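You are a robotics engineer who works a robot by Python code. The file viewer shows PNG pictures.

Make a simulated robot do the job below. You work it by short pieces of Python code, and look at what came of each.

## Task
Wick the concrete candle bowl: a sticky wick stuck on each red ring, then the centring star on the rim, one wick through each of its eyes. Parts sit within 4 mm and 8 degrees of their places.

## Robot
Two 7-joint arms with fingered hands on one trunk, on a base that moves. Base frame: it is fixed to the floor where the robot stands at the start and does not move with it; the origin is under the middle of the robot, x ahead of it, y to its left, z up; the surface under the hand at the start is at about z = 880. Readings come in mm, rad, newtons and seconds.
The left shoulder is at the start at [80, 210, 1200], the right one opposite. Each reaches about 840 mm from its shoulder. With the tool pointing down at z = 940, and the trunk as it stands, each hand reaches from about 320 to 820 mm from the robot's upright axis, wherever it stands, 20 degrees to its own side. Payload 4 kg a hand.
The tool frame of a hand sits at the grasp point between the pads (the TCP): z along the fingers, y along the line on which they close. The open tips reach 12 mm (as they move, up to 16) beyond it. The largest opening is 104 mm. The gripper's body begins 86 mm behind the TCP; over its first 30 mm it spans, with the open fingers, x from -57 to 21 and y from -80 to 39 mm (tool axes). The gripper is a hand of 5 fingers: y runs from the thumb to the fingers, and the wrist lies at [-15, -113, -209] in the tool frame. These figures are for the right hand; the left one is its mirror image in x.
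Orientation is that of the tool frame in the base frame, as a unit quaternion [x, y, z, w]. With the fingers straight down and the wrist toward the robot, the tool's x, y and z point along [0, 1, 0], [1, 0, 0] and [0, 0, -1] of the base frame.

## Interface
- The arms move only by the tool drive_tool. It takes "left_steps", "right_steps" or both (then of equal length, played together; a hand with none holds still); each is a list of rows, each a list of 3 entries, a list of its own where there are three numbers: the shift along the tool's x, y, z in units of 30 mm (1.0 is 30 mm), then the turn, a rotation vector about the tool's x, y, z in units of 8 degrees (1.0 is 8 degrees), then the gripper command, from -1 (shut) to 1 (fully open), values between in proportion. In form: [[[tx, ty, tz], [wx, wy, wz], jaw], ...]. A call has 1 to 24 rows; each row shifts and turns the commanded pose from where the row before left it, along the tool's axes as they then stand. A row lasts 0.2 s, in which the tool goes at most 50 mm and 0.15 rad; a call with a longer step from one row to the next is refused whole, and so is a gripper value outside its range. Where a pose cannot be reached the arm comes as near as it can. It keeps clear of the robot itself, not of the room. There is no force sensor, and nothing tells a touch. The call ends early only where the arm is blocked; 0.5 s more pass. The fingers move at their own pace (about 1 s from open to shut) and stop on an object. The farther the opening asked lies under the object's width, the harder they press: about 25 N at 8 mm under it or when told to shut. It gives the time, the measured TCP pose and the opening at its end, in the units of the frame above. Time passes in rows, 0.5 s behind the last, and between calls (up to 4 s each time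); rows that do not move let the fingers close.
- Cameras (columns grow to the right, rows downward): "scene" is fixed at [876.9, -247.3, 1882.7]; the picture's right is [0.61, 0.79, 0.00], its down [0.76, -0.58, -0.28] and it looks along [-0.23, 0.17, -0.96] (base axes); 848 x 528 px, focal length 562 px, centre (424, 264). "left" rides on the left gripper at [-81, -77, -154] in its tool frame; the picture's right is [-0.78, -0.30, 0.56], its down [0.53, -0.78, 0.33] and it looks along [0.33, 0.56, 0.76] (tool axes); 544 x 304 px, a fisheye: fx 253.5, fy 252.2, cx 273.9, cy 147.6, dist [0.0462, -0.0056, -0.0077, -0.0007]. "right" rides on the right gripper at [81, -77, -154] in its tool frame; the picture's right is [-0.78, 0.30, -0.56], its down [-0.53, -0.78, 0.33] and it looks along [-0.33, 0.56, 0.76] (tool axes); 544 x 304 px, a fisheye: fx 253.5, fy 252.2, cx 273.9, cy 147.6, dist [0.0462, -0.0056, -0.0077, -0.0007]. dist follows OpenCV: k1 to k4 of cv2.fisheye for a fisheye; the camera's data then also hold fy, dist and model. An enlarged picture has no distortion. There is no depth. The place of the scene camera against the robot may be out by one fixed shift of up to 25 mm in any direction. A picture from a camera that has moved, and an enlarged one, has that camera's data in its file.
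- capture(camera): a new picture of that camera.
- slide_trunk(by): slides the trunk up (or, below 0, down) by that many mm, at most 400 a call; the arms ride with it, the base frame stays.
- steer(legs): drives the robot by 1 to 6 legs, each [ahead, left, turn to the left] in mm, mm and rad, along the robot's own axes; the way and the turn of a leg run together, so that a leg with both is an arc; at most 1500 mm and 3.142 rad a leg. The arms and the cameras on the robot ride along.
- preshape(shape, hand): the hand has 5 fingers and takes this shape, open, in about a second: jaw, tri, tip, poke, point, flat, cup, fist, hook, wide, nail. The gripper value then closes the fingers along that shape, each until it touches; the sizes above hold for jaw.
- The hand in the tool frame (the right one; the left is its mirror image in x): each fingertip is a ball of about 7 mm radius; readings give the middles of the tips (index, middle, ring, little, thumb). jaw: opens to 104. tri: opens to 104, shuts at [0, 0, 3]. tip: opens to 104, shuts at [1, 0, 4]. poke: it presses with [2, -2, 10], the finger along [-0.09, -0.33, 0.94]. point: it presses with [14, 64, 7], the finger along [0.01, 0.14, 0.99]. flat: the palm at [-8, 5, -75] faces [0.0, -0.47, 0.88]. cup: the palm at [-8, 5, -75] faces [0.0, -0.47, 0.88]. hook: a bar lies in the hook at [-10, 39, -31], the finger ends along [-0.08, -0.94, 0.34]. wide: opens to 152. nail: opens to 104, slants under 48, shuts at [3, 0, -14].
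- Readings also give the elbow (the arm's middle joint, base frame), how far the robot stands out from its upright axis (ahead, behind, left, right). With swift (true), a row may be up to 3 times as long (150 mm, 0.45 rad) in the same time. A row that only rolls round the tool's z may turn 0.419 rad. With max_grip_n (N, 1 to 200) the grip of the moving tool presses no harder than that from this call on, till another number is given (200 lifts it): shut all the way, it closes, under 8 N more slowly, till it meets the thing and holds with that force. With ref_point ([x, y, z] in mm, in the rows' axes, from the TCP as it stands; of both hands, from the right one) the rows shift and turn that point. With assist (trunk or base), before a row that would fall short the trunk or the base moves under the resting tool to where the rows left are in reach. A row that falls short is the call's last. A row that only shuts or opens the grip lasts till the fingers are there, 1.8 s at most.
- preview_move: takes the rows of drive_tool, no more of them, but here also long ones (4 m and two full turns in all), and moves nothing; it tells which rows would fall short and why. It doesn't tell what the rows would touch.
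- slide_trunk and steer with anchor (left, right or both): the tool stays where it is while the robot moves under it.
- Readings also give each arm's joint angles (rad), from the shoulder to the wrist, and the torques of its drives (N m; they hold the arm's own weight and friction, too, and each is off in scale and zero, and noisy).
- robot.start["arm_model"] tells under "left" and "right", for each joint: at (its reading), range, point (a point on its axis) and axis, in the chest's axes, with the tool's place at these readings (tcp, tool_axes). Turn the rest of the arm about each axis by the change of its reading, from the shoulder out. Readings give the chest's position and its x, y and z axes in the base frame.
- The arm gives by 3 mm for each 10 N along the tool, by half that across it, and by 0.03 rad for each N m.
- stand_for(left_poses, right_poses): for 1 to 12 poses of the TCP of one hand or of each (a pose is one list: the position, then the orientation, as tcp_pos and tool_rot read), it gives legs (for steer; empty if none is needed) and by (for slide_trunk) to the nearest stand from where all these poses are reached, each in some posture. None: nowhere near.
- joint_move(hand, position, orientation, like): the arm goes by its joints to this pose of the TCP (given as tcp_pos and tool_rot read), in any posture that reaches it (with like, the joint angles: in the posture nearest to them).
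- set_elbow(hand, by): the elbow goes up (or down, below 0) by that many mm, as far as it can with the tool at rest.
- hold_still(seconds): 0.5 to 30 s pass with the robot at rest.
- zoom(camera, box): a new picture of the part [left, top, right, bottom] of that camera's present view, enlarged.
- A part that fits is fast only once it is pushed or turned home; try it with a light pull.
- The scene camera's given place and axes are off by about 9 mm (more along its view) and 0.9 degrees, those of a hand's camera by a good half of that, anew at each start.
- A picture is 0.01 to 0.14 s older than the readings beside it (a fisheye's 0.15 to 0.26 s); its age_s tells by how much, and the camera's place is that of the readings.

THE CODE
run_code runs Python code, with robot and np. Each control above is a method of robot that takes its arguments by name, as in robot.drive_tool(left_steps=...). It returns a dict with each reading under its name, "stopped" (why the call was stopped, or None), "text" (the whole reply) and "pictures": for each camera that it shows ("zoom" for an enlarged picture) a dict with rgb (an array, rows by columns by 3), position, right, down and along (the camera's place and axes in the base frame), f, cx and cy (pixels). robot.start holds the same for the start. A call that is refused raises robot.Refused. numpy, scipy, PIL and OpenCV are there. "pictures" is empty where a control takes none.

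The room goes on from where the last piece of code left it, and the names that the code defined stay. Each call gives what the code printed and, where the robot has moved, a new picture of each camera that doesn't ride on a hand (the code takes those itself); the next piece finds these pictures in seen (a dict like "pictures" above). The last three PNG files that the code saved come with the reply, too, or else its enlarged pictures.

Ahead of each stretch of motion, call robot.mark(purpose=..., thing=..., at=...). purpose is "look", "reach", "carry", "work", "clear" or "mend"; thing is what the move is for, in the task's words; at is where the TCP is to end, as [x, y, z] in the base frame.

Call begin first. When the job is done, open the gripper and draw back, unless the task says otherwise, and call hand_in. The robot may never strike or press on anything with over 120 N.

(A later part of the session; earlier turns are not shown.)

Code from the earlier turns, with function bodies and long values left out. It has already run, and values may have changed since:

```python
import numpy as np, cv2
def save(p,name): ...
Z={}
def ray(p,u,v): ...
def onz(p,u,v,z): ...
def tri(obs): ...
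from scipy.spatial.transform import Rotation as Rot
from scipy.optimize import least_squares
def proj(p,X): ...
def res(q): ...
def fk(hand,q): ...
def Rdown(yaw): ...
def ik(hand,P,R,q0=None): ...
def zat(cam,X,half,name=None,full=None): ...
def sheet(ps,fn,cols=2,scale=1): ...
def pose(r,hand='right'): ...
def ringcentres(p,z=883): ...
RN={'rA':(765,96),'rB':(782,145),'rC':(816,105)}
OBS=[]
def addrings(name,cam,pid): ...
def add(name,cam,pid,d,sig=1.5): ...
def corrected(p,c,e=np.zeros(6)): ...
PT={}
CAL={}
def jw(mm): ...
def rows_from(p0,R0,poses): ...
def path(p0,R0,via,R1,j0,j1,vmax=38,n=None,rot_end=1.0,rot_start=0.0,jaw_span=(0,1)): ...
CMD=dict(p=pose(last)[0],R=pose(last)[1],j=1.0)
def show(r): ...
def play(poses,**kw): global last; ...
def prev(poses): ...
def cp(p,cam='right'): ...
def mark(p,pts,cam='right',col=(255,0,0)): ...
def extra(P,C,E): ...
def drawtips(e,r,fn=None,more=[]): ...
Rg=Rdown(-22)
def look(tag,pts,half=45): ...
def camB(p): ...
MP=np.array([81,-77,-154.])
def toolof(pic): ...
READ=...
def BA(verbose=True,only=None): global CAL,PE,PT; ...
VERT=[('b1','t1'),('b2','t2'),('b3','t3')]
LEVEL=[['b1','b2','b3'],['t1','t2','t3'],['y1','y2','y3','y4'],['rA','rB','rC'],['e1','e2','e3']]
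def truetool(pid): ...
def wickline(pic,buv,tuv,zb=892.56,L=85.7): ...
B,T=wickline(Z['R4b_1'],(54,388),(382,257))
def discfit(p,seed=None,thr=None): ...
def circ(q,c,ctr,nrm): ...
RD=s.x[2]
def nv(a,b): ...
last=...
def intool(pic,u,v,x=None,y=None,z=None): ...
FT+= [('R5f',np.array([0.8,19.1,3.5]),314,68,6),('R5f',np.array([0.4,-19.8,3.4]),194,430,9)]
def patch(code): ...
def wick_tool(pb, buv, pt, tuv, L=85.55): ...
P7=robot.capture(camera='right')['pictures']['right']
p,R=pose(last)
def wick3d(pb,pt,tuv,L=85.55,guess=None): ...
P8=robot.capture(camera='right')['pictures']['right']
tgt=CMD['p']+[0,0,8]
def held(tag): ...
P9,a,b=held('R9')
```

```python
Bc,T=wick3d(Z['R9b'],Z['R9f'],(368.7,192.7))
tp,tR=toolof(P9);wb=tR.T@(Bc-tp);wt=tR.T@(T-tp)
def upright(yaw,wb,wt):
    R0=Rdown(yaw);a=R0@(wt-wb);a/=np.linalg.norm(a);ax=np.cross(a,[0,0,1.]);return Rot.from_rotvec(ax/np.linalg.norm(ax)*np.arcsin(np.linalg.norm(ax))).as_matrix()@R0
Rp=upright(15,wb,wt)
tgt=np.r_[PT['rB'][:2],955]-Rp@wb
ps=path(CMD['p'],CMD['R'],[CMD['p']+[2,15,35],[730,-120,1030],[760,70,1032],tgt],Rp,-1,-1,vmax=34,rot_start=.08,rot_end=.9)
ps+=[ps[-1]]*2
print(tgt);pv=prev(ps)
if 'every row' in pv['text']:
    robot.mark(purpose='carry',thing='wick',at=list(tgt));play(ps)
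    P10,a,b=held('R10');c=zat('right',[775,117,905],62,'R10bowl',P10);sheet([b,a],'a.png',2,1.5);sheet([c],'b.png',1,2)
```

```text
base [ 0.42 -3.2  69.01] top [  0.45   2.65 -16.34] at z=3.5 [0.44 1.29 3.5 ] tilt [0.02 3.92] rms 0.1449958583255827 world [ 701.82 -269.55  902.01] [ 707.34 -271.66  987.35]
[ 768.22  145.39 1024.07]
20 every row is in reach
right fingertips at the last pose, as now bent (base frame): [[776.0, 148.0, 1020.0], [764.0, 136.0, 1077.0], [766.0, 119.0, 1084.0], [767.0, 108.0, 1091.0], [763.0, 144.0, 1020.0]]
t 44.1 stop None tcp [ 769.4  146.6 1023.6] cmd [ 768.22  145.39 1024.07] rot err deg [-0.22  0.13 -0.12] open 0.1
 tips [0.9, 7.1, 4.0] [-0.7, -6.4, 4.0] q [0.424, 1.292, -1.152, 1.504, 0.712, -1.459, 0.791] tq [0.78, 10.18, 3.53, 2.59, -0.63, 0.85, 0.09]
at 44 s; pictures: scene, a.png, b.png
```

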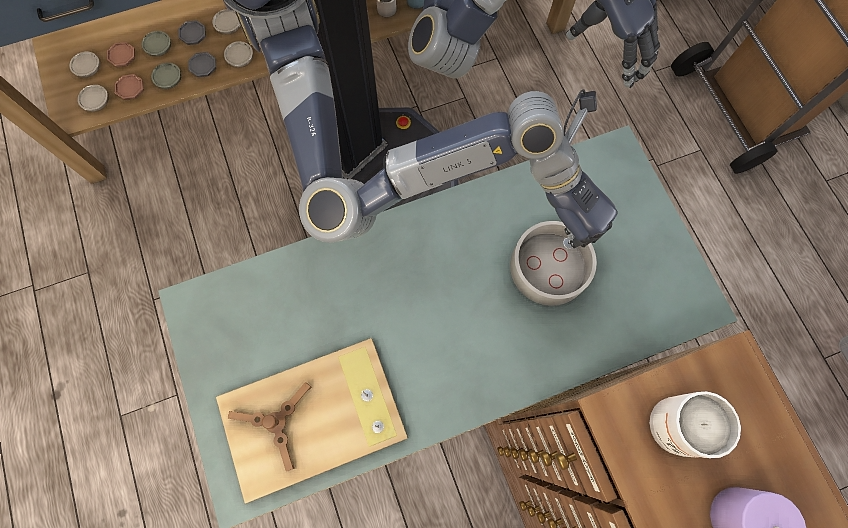

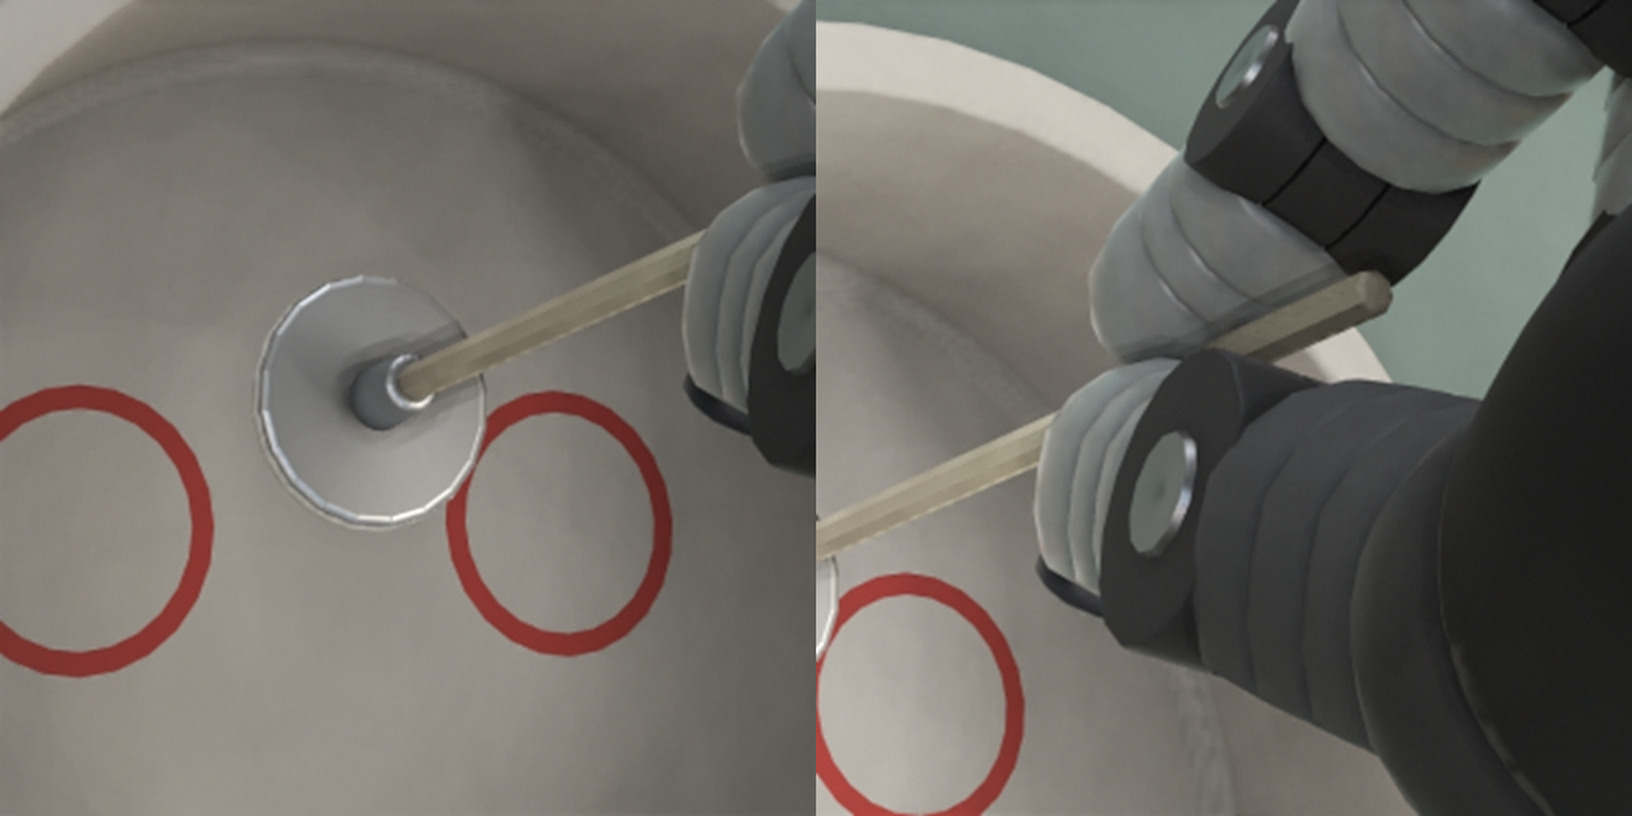

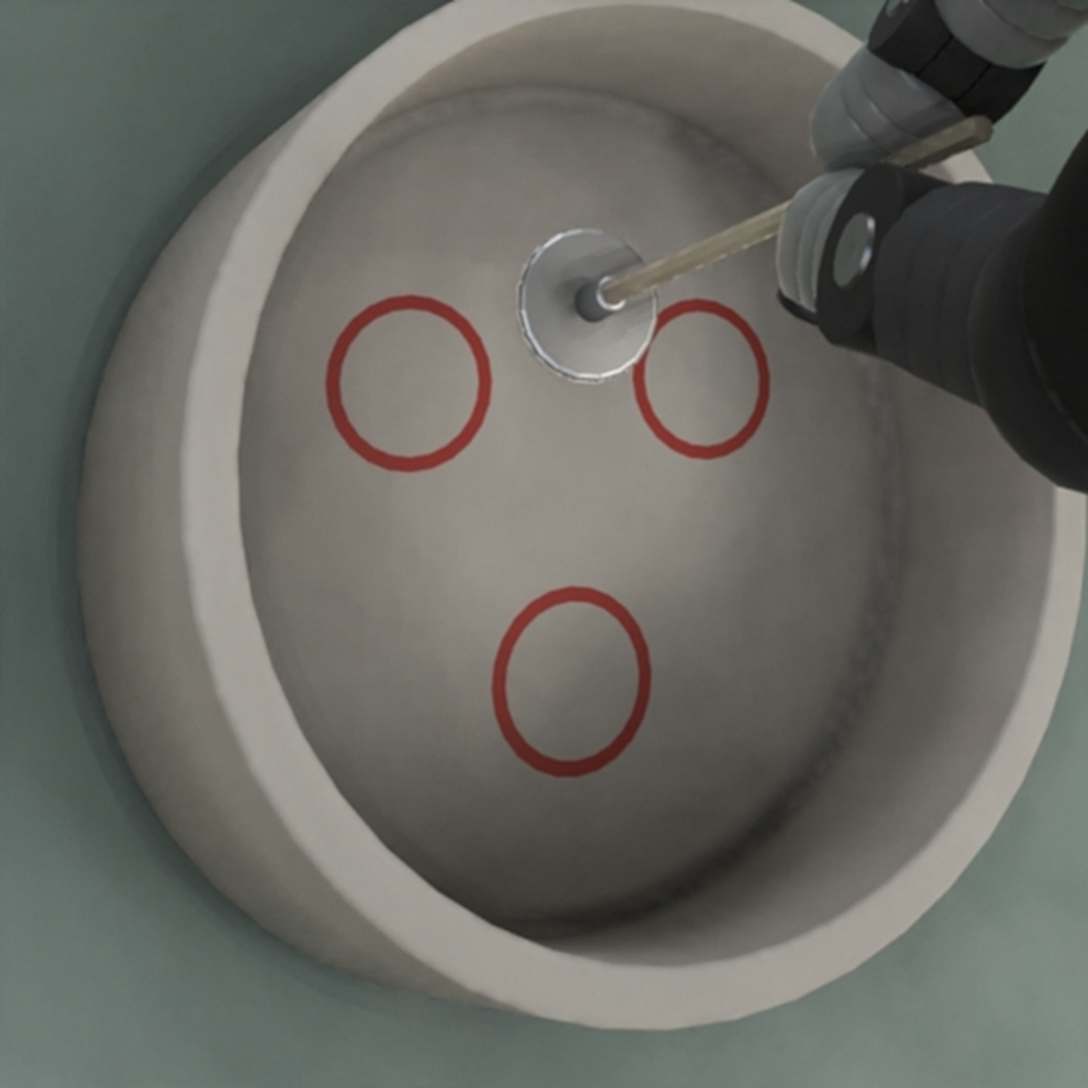

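```python
READ['R10']=(P10,pose(last))
STALE={'R2':2.5,'R3':4,'R5':2}
def BA(verbose=True,only=None):
    global PT,CAL,PE
    pts=sorted({o[3] for o in OBS});pids=list(dict.fromkeys(o[2] for o in OBS));cams=['scene','left','right']
    x0=[]
    for k in pts:
        x0+=list(PT[k] if k in PT else tri([(cp(Z[o[0]],o[1]),o[4],o[5]) for o in OBS if o[3]==k])[0])
    n=len(x0);x0=np.r_[x0,np.concatenate([CAL[c] for c in cams]),np.concatenate([PE.get(k,np.zeros(6)) for k in pids])]
    groups={}
    for o in OBS: groups.setdefault((o[0],o[1],o[2]),[]).append(o)
    def un(x): return {k:x[3*i:3*i+3] for i,k in enumerate(pts)},{c:x[n+6*i:n+6*i+6] for i,c in enumerate(cams)},{c:x[n+18+6*i:n+24+6*i] for i,c in enumerate(pids)}
    FTW=[(nm,toolof(Z[nm])[0]+toolof(Z[nm])[1]@t,u,v,s) for nm,t,u,v,s in FT]
    TO={k:toolof(v[0]) for k,v in READ.items()}
    def f(x):
        P,C,E=un(x);r=[]
        for (nm,c,pid),L in groups.items():
            q=corrected(Z[nm],C[c],E[pid]);uv=proj(q,np.array([P[o[3]] for o in L]))
            r.append(((uv-np.array([o[4:6] for o in L]))/np.array([o[6] for o in L])[:,None]).ravel())
        r.append(C['scene']/np.array([15,15,15,.012,.012,.012]))
        for c in cams[1:]: r.append(C[c]/np.array([3,3,3,.006,.006,.006]))
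        for k in pids:
            sp=STALE.get(k,0.9);r.append(E[k]/np.array([sp,sp,sp,.002,.002,.002]))
            if k in READ:
                pic,(pp,RR)=READ[k];tp,tR=TO[k];dR=Rot.from_rotvec(E[k][3:]).as_matrix()
                tp2=pic['position']+E[k][:3]-dR@tR@MP
                r.append((tp2-pp)/sp);r.append(Rot.from_matrix(dR@tR@RR.T).as_rotvec()/.002)
        for nm,X,u,v,s in FTW: r.append((proj(corrected(Z[nm],C['right']),X)[0]-[u,v])/s)
        for a,b in VERT: r.append((P[a]-P[b])[:2]/0.2)
        for L in LEVEL: r.append(np.array([P[k][2]-P[L[0]][2] for k in L[1:]])/0.15)
        return np.concatenate(r)
    s=least_squares(f,x0,x_scale='jac',loss='soft_l1',f_scale=2.0);PT,CAL,PE=un(s.x)
    sd=np.sqrt(np.diag(np.linalg.pinv(s.jac.T@s.jac)));SP,SC,_=un(sd)
    if verbose:
        print('cost',s.cost,len(s.fun),len(x0))
        for k in pts:
            if only is None or k[0] in only: print(k,PT[k],SP[k])
        for c in cams: print(c,CAL[c][:3],np.degrees(CAL[c][3:]),'sd',SC[c][:3],np.degrees(SC[c][3:]))
        for k in pids[-5:]: print(k,PE[k][:3],np.degrees(PE[k][3:]))
        i=0
        for key,L in groups.items():
            for o in L:
                if np.abs(s.fun[i:i+2]).max()>2: print('  res',o[0],o[3],s.fun[i:i+2]*o[6])
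                i+=2
def addrings(name,cam,pid,minn=0):
    for X,rad,uv,n in ringcentres(cp(Z[name],cam),PT['rA'][2]):
        if n<minn: continue
        k=min(RN,key=lambda k:np.linalg.norm(PT[k][:2]-X[:2]));print(name,k,X,round(rad,2),n)
        OBS.append((name,cam,pid,k,uv[0],uv[1],1.0))
addrings('R10bowl','right','R10')
BA(only='btr')
for a_,b_ in [('rA','rB'),('rB','rC'),('rC','rA'),('b1','b2'),('b2','b3'),('b2','t2'),('e1','e2'),('e2','e3'),('e3','e1')]: print(a_,b_,round(np.linalg.norm(PT[a_]-PT[b_]),2))
RD_old=RD
q2=corrected(Z['d2'],CAL['right']);
wick3d(Z['R7b'],Z['R7f'],(362.7,184));Bc,T=wick3d(Z['R9b'],Z['R9f'],(368.7,192.7))
```

```text
R10bowl rB [769.44 145.43 893.01] 12.26 1639
R10bowl rC [803.15 106.12 893.01] 12.24 1078
R10bowl rA [752.34  96.61 893.01] 12.26 1645
cost 23.278089257102742 309 129
b1 [ 713.43 -268.53  893.9 ] [1.16 1.14 2.09]
b2 [ 766.41 -283.22  893.91] [1.24 1.21 2.09]
b3 [ 819.44 -298.02  893.9 ] [1.35 1.28 2.09]
bn [ 705.98 -272.74  893.89] [1.16 1.17 2.1 ]
rA [753.49  97.12 892.6 ] [1.36 0.98 2.21]
rB [770.52 146.11 892.58] [1.45 0.96 2.22]
rC [804.4  106.73 892.59] [1.48 1.01 2.21]
t1 [ 713.45 -268.51  979.37] [1.16 1.13 1.91]
t2 [ 766.44 -283.15  979.34] [1.24 1.19 1.91]
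t3 [ 819.43 -298.07  979.4 ] [1.36 1.27 1.91]
tn [ 706.04 -272.76  979.39] [1.16 1.16 1.91]
scene [-7.72  2.06 10.1 ] [ 0.58  0.31 -0.93] sd [3.39 4.12 2.16] [0.24 0.21 0.2 ]
left [-0.27  1.07 -0.95] [-0.11 -0.12 -0.04] sd [2.25 2.15 2.19] [0.23 0.24 0.24]
right [ 2.92 -0.97 -3.37] [-0.41 -0.48  0.22] sd [0.55 0.56 1.84] [0.12 0.13 0.11]
R0 [-0.36 -0.06 -0.05] [ 0.04 -0.06  0.04]
R2 [ 1.77 -1.16 -1.42] [0.01 0.01 0.01]
R3 [-0.39 -0.19  3.31] [-0.01  0.06 -0.01]
R5 [0.85 0.85 0.35] [ 0.03 -0.    0.02]
R10 [0.29 0.69 0.47] [ 0.03 -0.05  0.04]
rA rB 51.86
rB rC 51.95
rC rA 51.82
b1 b2 54.98
b2 b3 55.06
b2 t2 85.43
e1 e2 52.02
e2 e3 52.07
e3 e1 51.77
base [ 0.66 -2.85 68.79] top [  0.36   2.64 -16.58] at z=3.5 [0.43 1.35 3.5 ] tilt [-0.2   3.67] rms 0.1421190494059918 world [ 702.23 -270.7   893.07] [ 707.11 -273.01  978.45]
base [ 0.32 -3.1  69.12] top [  0.38   2.66 -16.24] at z=3.5 [0.37 1.32 3.5 ] tilt [0.04 3.85] rms 0.1449958664499592 world [ 701.87 -269.69  901.9 ] [ 707.32 -271.72  987.26]
at 44 s; pictures: none, as the robot has not moved
```

```python
def base_tool(pb,uv,zt): return intool(pb,*uv,z=zt)
wb=base_tool(Z['R10b'],(248,267.3),67.8);wt=intool(Z['R10f'],(1373-816)/1.5,294/1.5,z=67.8-85.3)
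tp,tR=truetool('R10');W=tp+tR@wb;print(wb,wt,W,'tilt',np.degrees((tR@(wt-wb))[:2]/85.4))
d=np.r_[PT['rB'][:2],PT['rB'][2]+1.5+6]-W;print(d)
tgt=CMD['p']+d
robot.mark(purpose='carry',thing='wick',at=list(tgt))
ps=path(CMD['p'],CMD['R'],[tgt],CMD['R'],-1,-1,n=5);play(ps+[ps[-1]]*2)
P11,a,b=held('R11');c=zat('right',[775,117,895],52,'R11bowl',P11);sheet([b,a],'a.png',2,1.5);sheet([c],'b.png',1,2)
```

```text
[ 0.67 -3.49 67.8 ] [  0.74   1.81 -17.5 ] [769.83 146.42 955.23] tilt [-0.21  0.18]
[  0.69  -0.31 -55.15]
t 45.6 stop None tcp [769.1 146.2 968.4] cmd [768.91 145.08 968.93] rot err deg [-0.22  0.13 -0.12] open 0.1
 tips [0.9, 7.1, 4.0] [-0.7, -6.4, 4.0] q [0.452, 1.183, -1.234, 1.501, 0.625, -1.356, 0.812] tq [0.76, 10.11, 3.22, 2.51, -0.63, 0.83, 0.03]
at 46 s; pictures: scene, a.png, b.png
```

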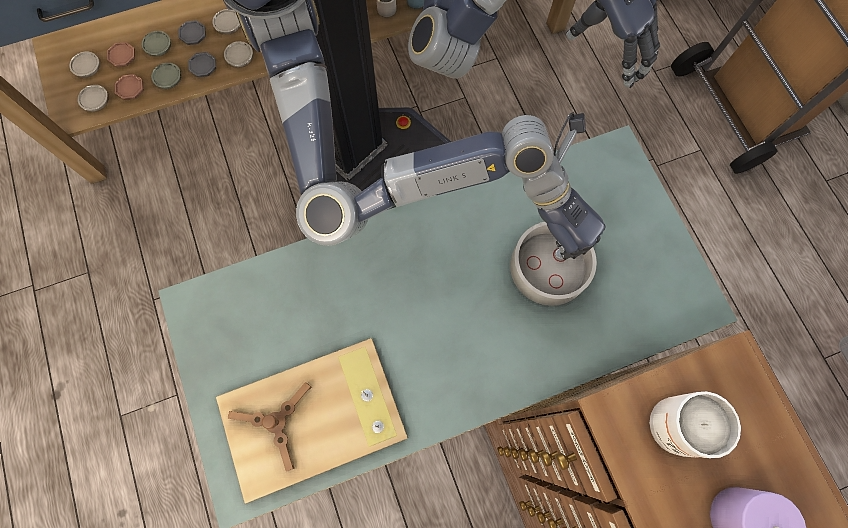

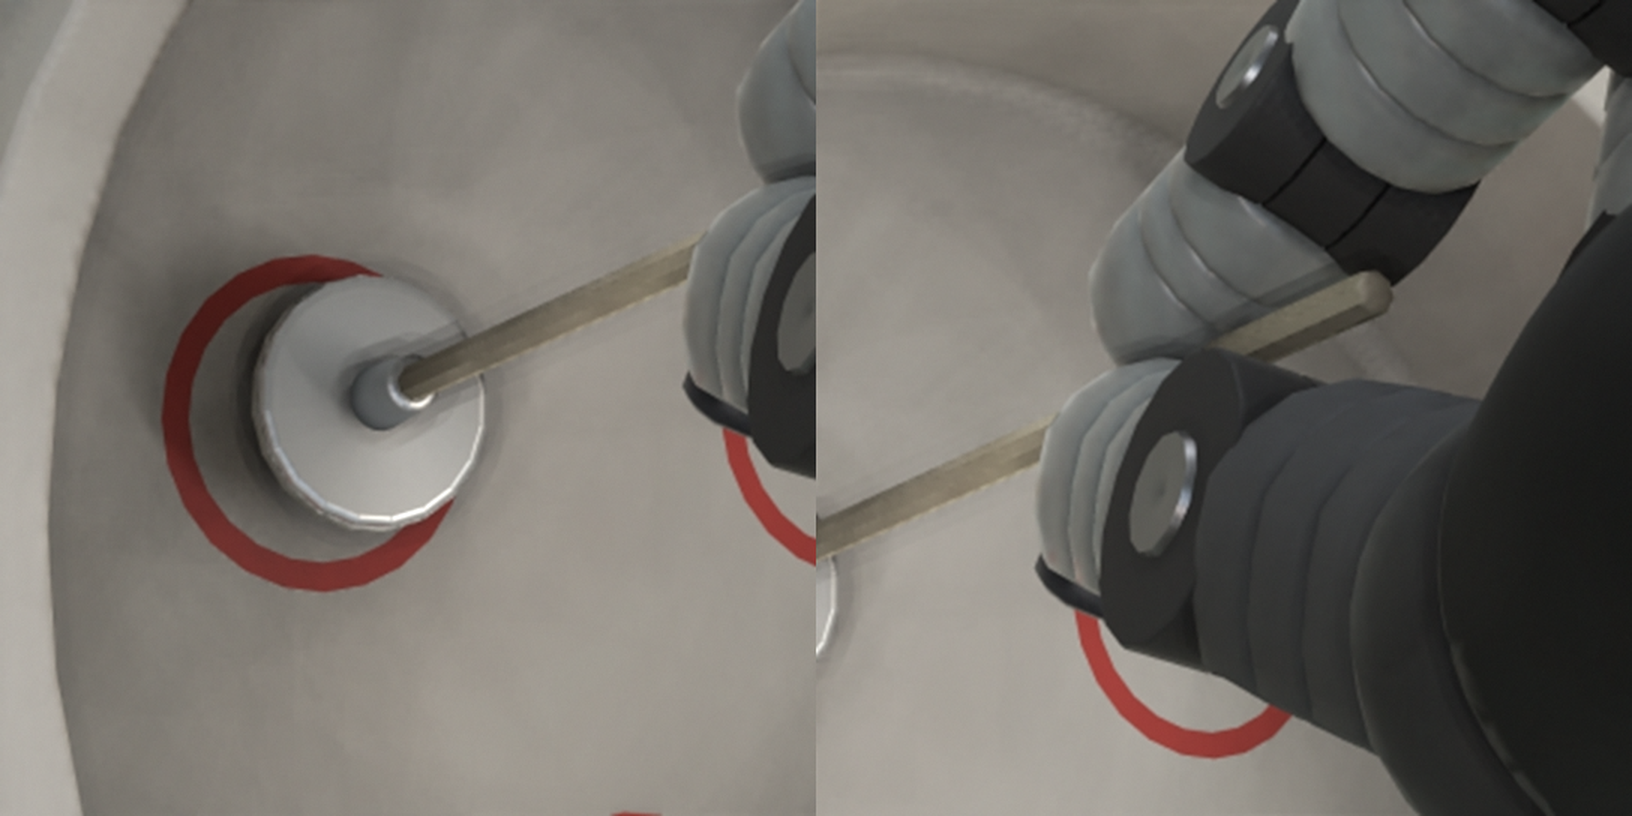

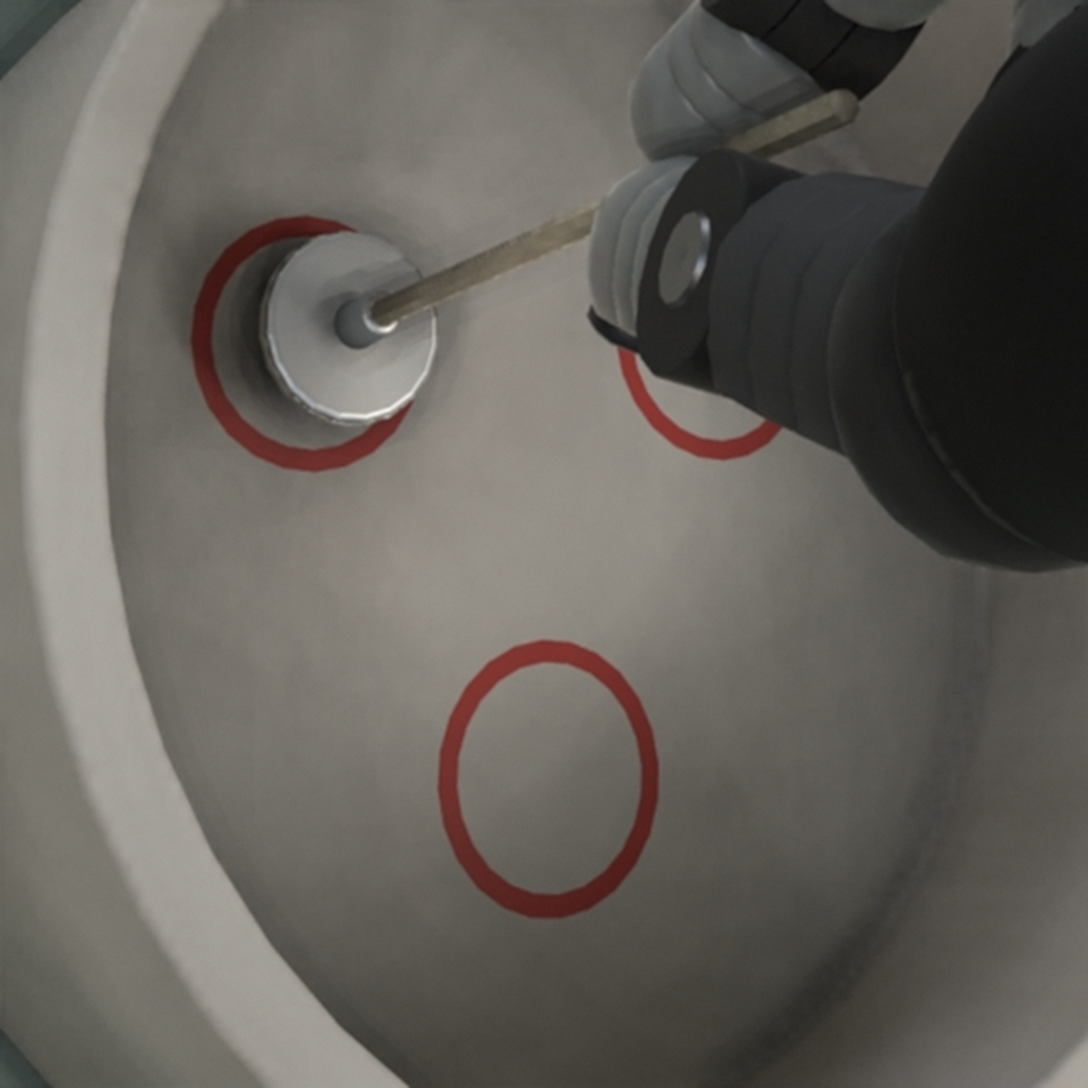

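```python
def redpix(p):
    im=p['rgb'].astype(float)
    m=((im[...,0]>1.55*im[...,1])&(im[...,0]>45)&(im[...,1]<im[...,2]*1.35+5)).astype(np.uint8)
    m=cv2.morphologyEx(m,cv2.MORPH_OPEN,np.ones((2,2),np.uint8),anchor=(0,0)) if False else m
    vs,us=np.nonzero(m);return np.c_[us+.5,vs+.5]
def plane(q,c,z):
    x=(c[:,0]-q['cx'])/q['f'];y=(c[:,1]-q['cy'])/q['f'];d=np.outer(x,q['right'])+np.outer(y,q['down'])+q['along']
    return q['position']+d*((z-q['position'][2])/d[:,2])[:,None]
def ringpnp(p,cam='right'):
    c=redpix(p);C3=np.array([PT[k][:2] for k in RN]);z=PT['rA'][2]
    def f(e,c):
        X=plane(corrected(p,CAL[cam],e),c,z)[:,:2];r=np.min(np.linalg.norm(X[:,None]-C3[None],axis=2),axis=1)-12.28
        return r
    c=c[np.abs(f(np.zeros(6),c))<5]
    s=least_squares(lambda e:np.r_[f(e,c)/0.7/np.sqrt(len(c)/300),e[:3]/2,e[3:]/.0015],np.zeros(6),x_scale=[1,1,1,.003,.003,.003])
    print('pnp',s.x[:3],np.degrees(s.x[3:]),'rms',f(s.x,c).std(),len(c));return s.x
e=ringpnp(Z['R11bowl'])
def tool_e(pic,e):
    tp,tR=toolof(pic);dR=Rot.from_rotvec(e[3:]).as_matrix();return pic['position']+e[:3]-dR@tR@MP,dR@tR
tp,tR=tool_e(P11,e);wb=base_tool(Z['R11b'],(248,267.6),67.8);W=tp+tR@wb;print(tp,W,W-PT['rB'])
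s=zat('scene',PT['rB']+[0,-12,0],26,'s11');sheet([s],'a.png',1,1.5);print(s['f'],proj(corrected(s,CAL['scene'],PE['s']),[W,PT['rB'],PT['rA'],PT['rC']])*1.5)
```

```text
pnp [ 1.22 -1.92  1.38] [-0.04 -0.01  0.03] rms 0.6051509077856769 6717
[770.49 144.69 968.27] [771.09 145.45 900.38] [ 0.57 -0.66  7.8 ]
5702.3 [[776.46 441.43]
 [761.78 454.76]
 [360.02 576.08]
 [696.08 859.57]]
at 46 s; pictures: a.png
```

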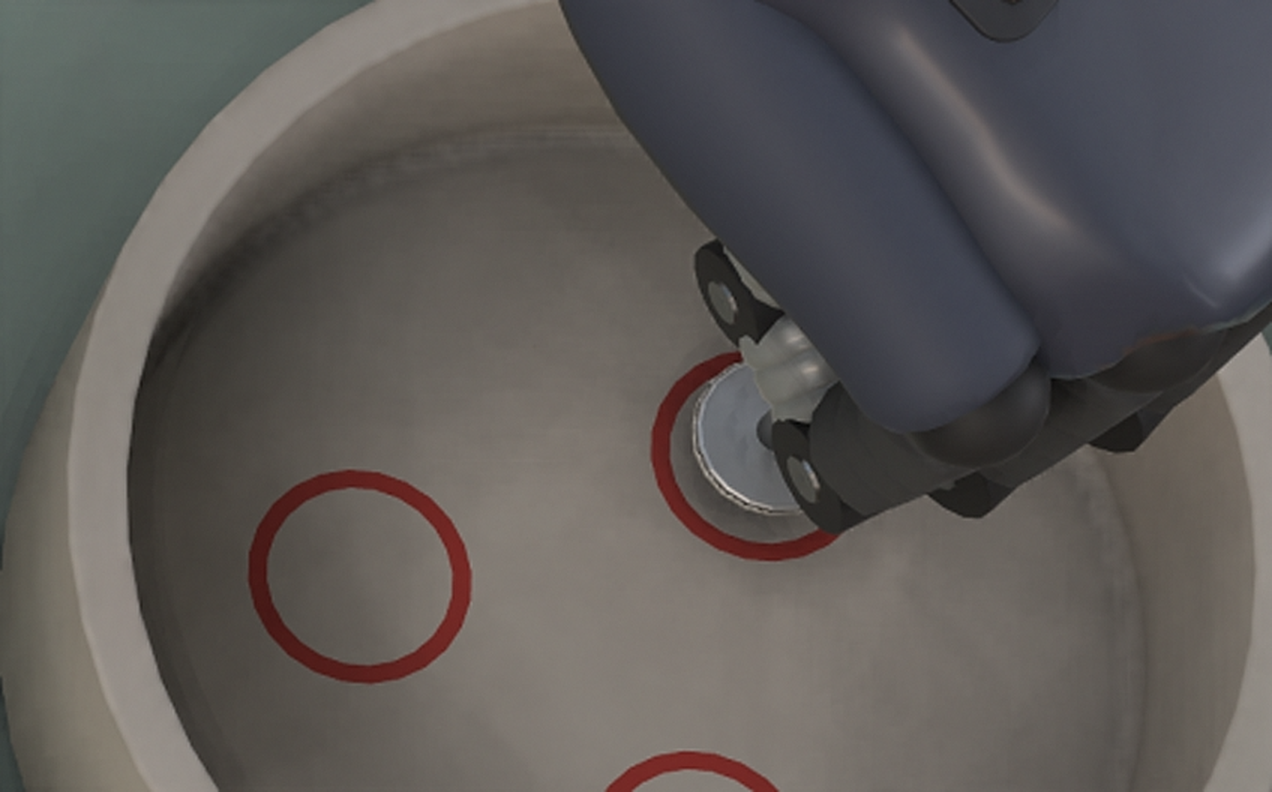

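```python
p0=CMD['p'].copy()+[-0.1,0.3,0];Rp=CMD['R']
tgt=p0+[0,0,-11]
robot.mark(purpose='work',thing='wick',at=list(tgt))
play([(p0+[0,0,-dz],Rp,-1) for dz in (3.5,6.5,8.5,10,11,11,11,11,11)])
P12,a,b=held('R12');c=zat('right',[775,117,895],52,'R12bowl',P12);sheet([b,a],'a.png',2,1.5)
e=ringpnp(c);tp,tR=tool_e(P12,e);print(tp)
s=zat('scene',PT['rB']+[0,-12,0],26,'s12');sheet([s],'b.png',1,1.5)
```

```text
t 47.5 stop None tcp [769.5 145.2 959.7] cmd [768.81 145.38 957.93] rot err deg [-0.13  0.06 -0.05] open 0.1
 tips [0.9, 7.1, 4.0] [0.6, -6.1, 2.9] q [0.456, 1.164, -1.244, 1.496, 0.607, -1.337, 0.81] tq [0.58, 9.21, 2.92, 2.56, -0.42, 0.63, 0.06]
pnp [ 1.17 -1.03 -0.81] [-0.01  0.    0.02] rms 0.6029434167268157 7495
[770.74 145.09 959.  ]
at 48 s; pictures: scene, a.png, b.png
```

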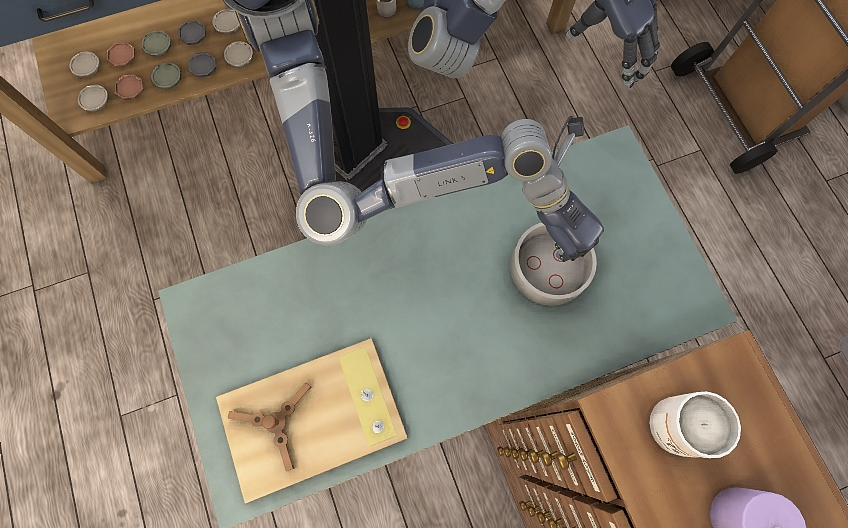

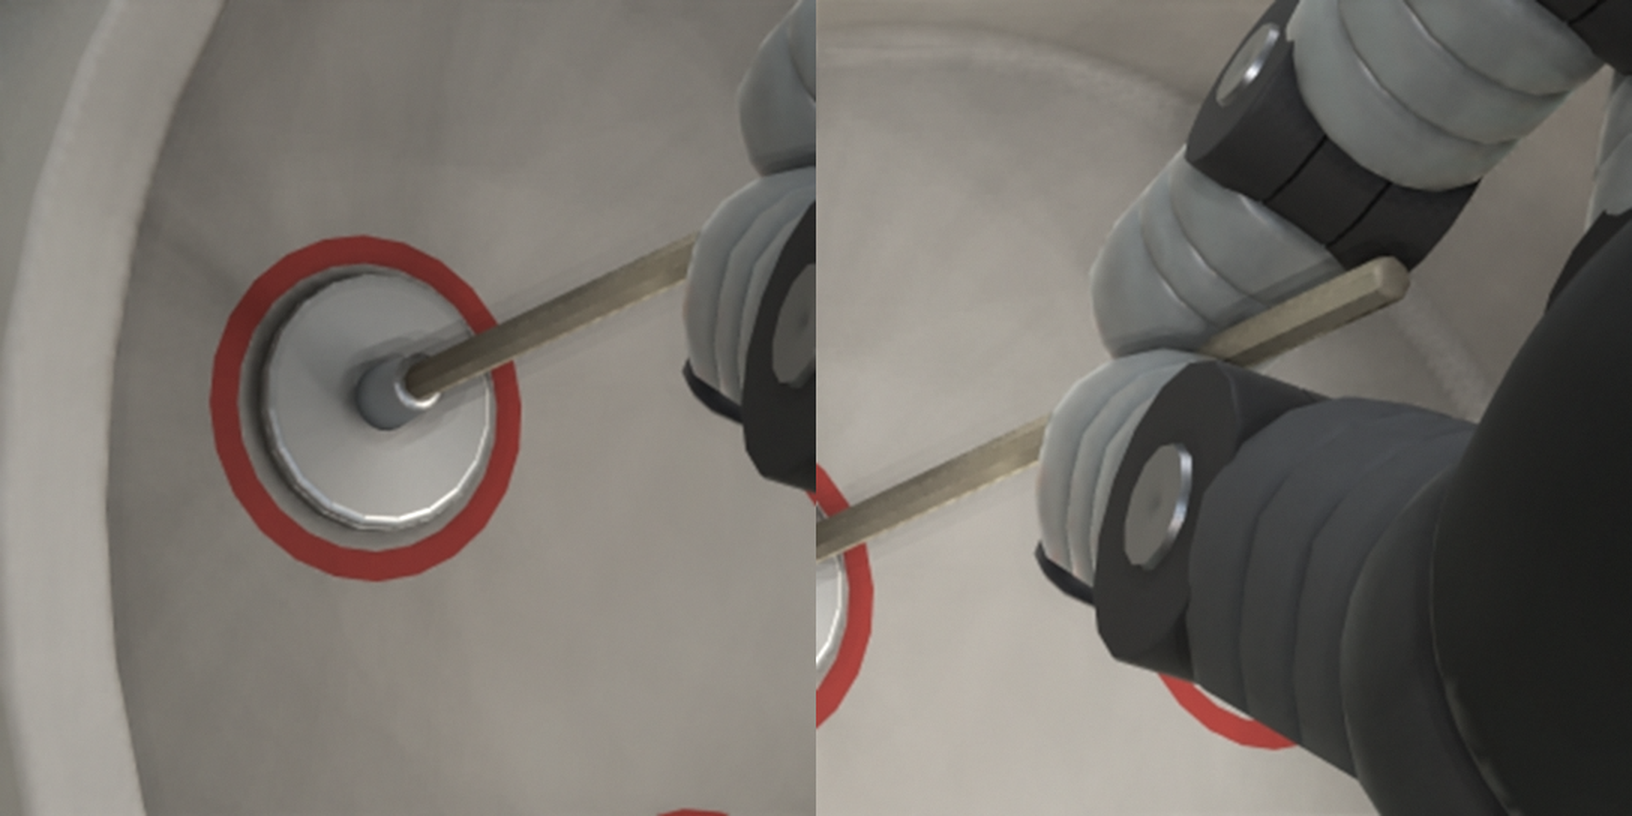

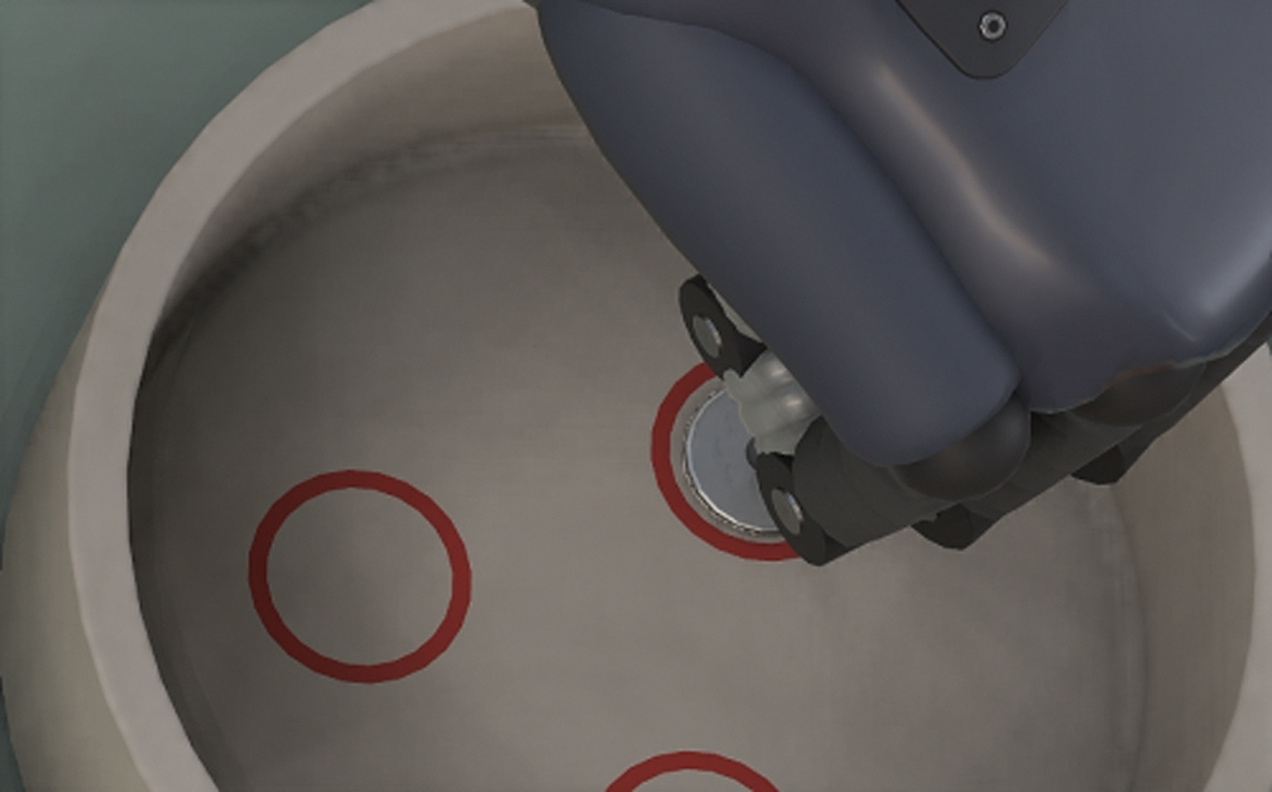

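```python
tgt=p0+[0,0,-5.5]
robot.mark(purpose='work',thing='wick',at=list(tgt))
play([(p0+[0,0,-dz],Rp,-1) for dz in (8,5.5,5.5,5.5)])
P13,a,b=held('R13');c=zat('right',[775,117,895],52,'R13bowl',P13);sheet([b,a],'a.png',2,1.5)
e=ringpnp(c);tp,tR=tool_e(P13,e);print(tp)
s=zat('scene',PT['rB']+[0,-12,0],26,'s13');sheet([s],'b.png',1,1.5)
```

```text
t 48.6 stop None tcp [769.5 145.8 962.8] cmd [768.81 145.38 963.43] rot err deg [-0.15  0.22 -0.05] open 0.1
 tips [0.9, 7.1, 4.0] [0.6, -6.1, 2.9] q [0.454, 1.169, -1.237, 1.499, 0.613, -1.347, 0.808] tq [0.68, 9.64, 2.97, 2.67, -0.68, 0.86, 0.09]
pnp [ 1.57 -0.05  1.75] [-0.01 -0.   -0.01] rms 0.5841808860227471 6946
[770.38 145.07 962.84]
at 49 s; pictures: scene, a.png, b.png
```

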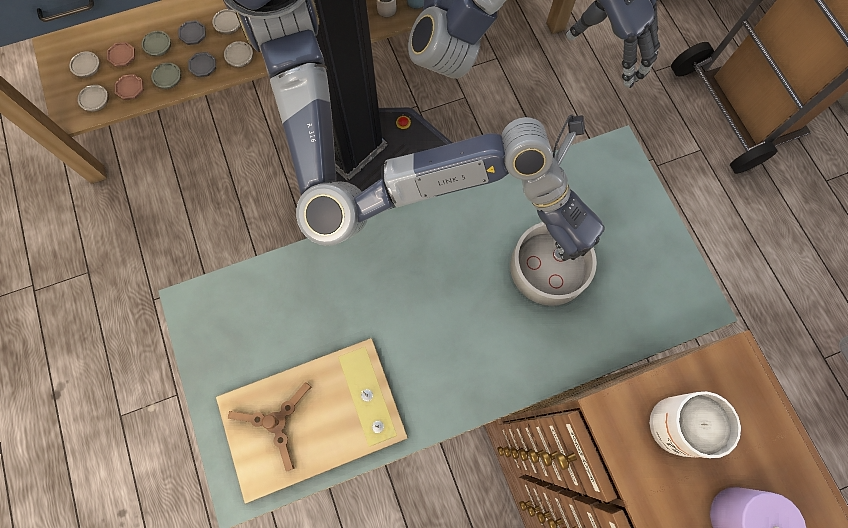

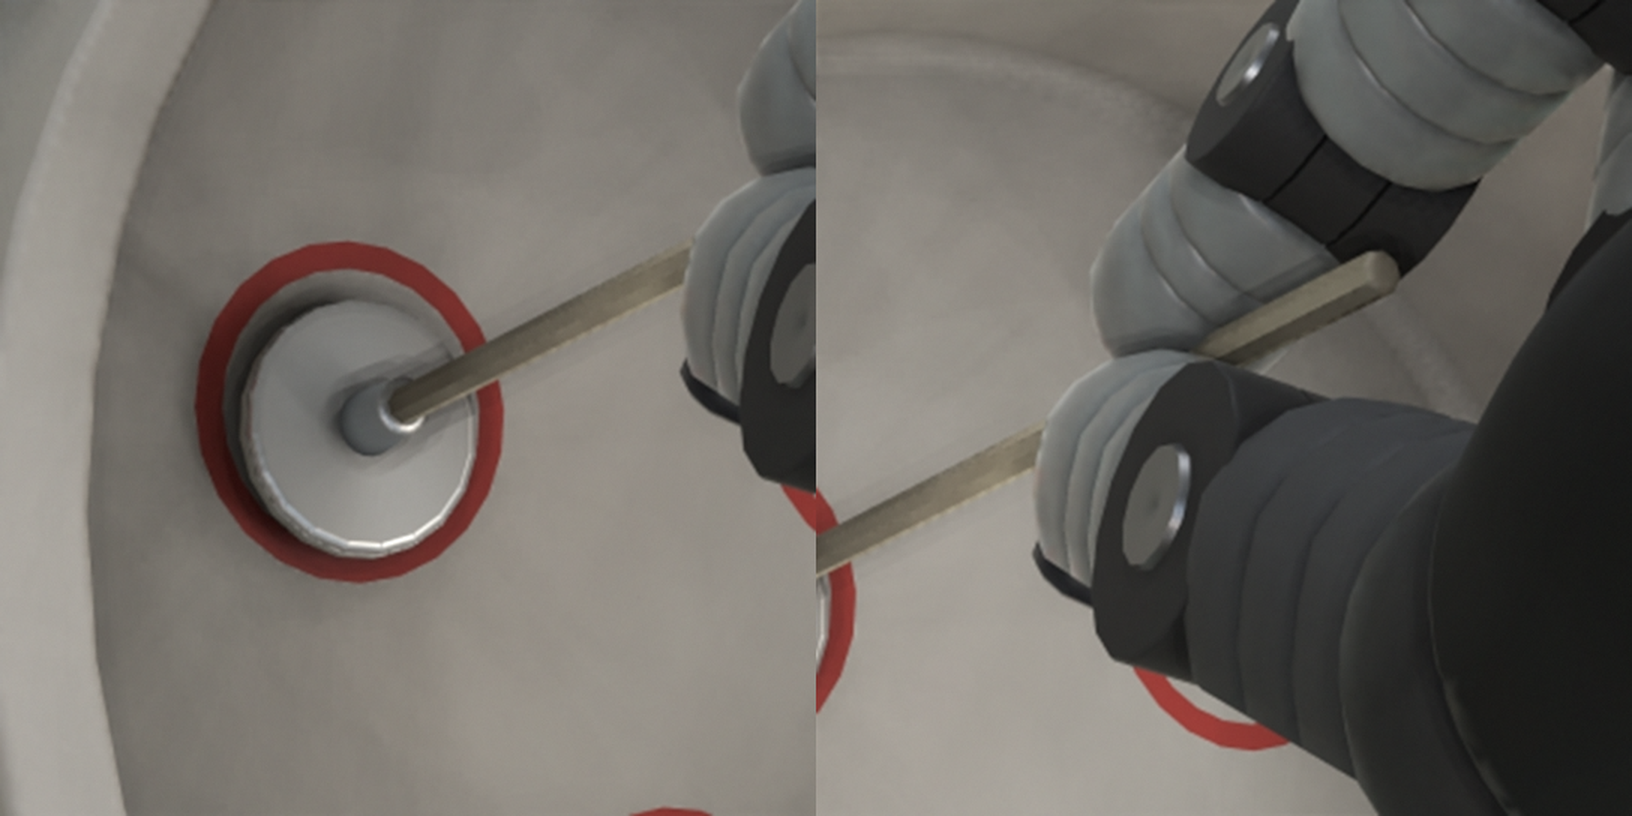

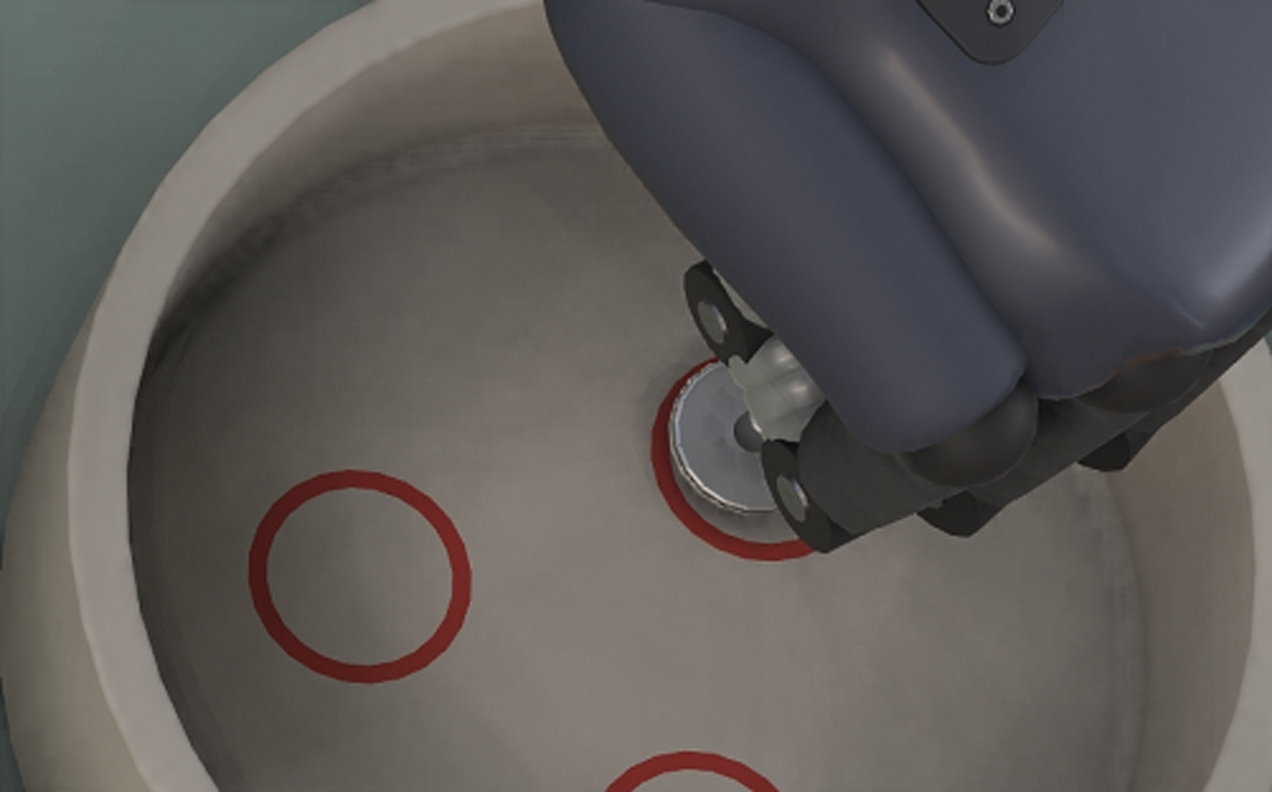

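```python
def triq(obs):
    return tri(obs)
qh=corrected(Z['R13b'],CAL['right'],e);qs=corrected(Z['s13'],CAL['scene'],PE['s'])
W,er=tri([(qh,242,284.3),(qs,752/1.5,436/1.5)]);print(W-PT['rB'],er)
wb=tR.T@(W-tp);print('base tool',wb)
wb=base_tool(Z['R13b'],(242,284.3),66.3);wt=intool(Z['R13f'],376.7,181.3,z=66.3-85.1);print(wb,wt,'W',tp+tR@wb-PT['rB'],'tilt',np.degrees((tR@(wt-wb))[:2]/85.4))
def align_cmd(tp,tR,wb,wt,Wt):
    # new commanded pose that puts the wick upright with its base at Wt
    a=tR@(wt-wb);a/=np.linalg.norm(a);ax=np.cross(a,[0,0,1.]);dR=Rot.from_rotvec(ax).as_matrix()
    newp=Wt-dR@tR@wb;return CMD['p']+(newp-tp),dR@CMD['R']
pc,Rp=align_cmd(tp,tR,wb,wt,PT['rB']+[0,0,1.6]);print(pc,CMD['p'])
```

```text
[-2.15 -0.72  3.39] [0.1, 0.1]
base tool [ 0.91 -6.08 66.61]
[ 1.05 -6.08 66.3 ] [  1.41   2.59 -18.8 ] W [-2.21 -0.58  3.7 ] tilt [2.05 0.87]
[768.64 144.95 961.34] [768.81 145.38 963.43]
at 49 s; pictures: none, as the robot has not moved
```

```python
robot.mark(purpose='work',thing='wick',at=list(pc+[0,0,-7]))
play([(pc+[0,0,1.8],Rp,-1),(pc+[0,0,0],Rp,-1),(pc+[0,0,-1.8],Rp,-1)])
play([(pc+[0,0,-dz],Rp,-1) for dz in (2.5,4,5.5,7,7,7,7,7)],max_grip_n=7)
P14,a,b=held('R14');c=zat('right',[775,117,895],52,'R14bowl',P14);sheet([b,a],'a.png',2,1.5)
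e=ringpnp(c);tp,tR=tool_e(P14,e);print(tp)
s=zat('scene',PT['rB']+[0,-12,0],26,'s14');sheet([s],'b.png',1,1.5)
```

```text
t 50.2 stop None tcp [769.  144.9 959.2] cmd [768.64 144.95 959.54] rot err deg [-0.13 -0.16 -0.02] open 0.1
 tips [0.9, 7.1, 4.0] [0.6, -6.1, 2.9] q [0.476, 1.14, -1.255, 1.532, 0.557, -1.314, 0.829] tq [0.78, 8.88, 2.87, 2.55, -0.55, 0.61, 0.01]
t 51.8 stop None tcp [769.9 145.1 958. ] cmd [768.64 144.95 954.34] rot err deg [-0.09 -0.48 -0.03] open 0.1
 tips [0.9, 7.1, 4.0] [0.6, -6.1, 2.9] q [0.476, 1.133, -1.258, 1.529, 0.55, -1.307, 0.829] tq [0.4, 7.83, 1.53, 1.74, -0.24, 0.27, -0.01]
pnp [ 1.09 -0.45  0.19] [-0.02  0.    0.05] rms 0.6053693111404566 7810
[770.29 144.72 956.93]
at 52 s; pictures: scene, a.png, b.png
```

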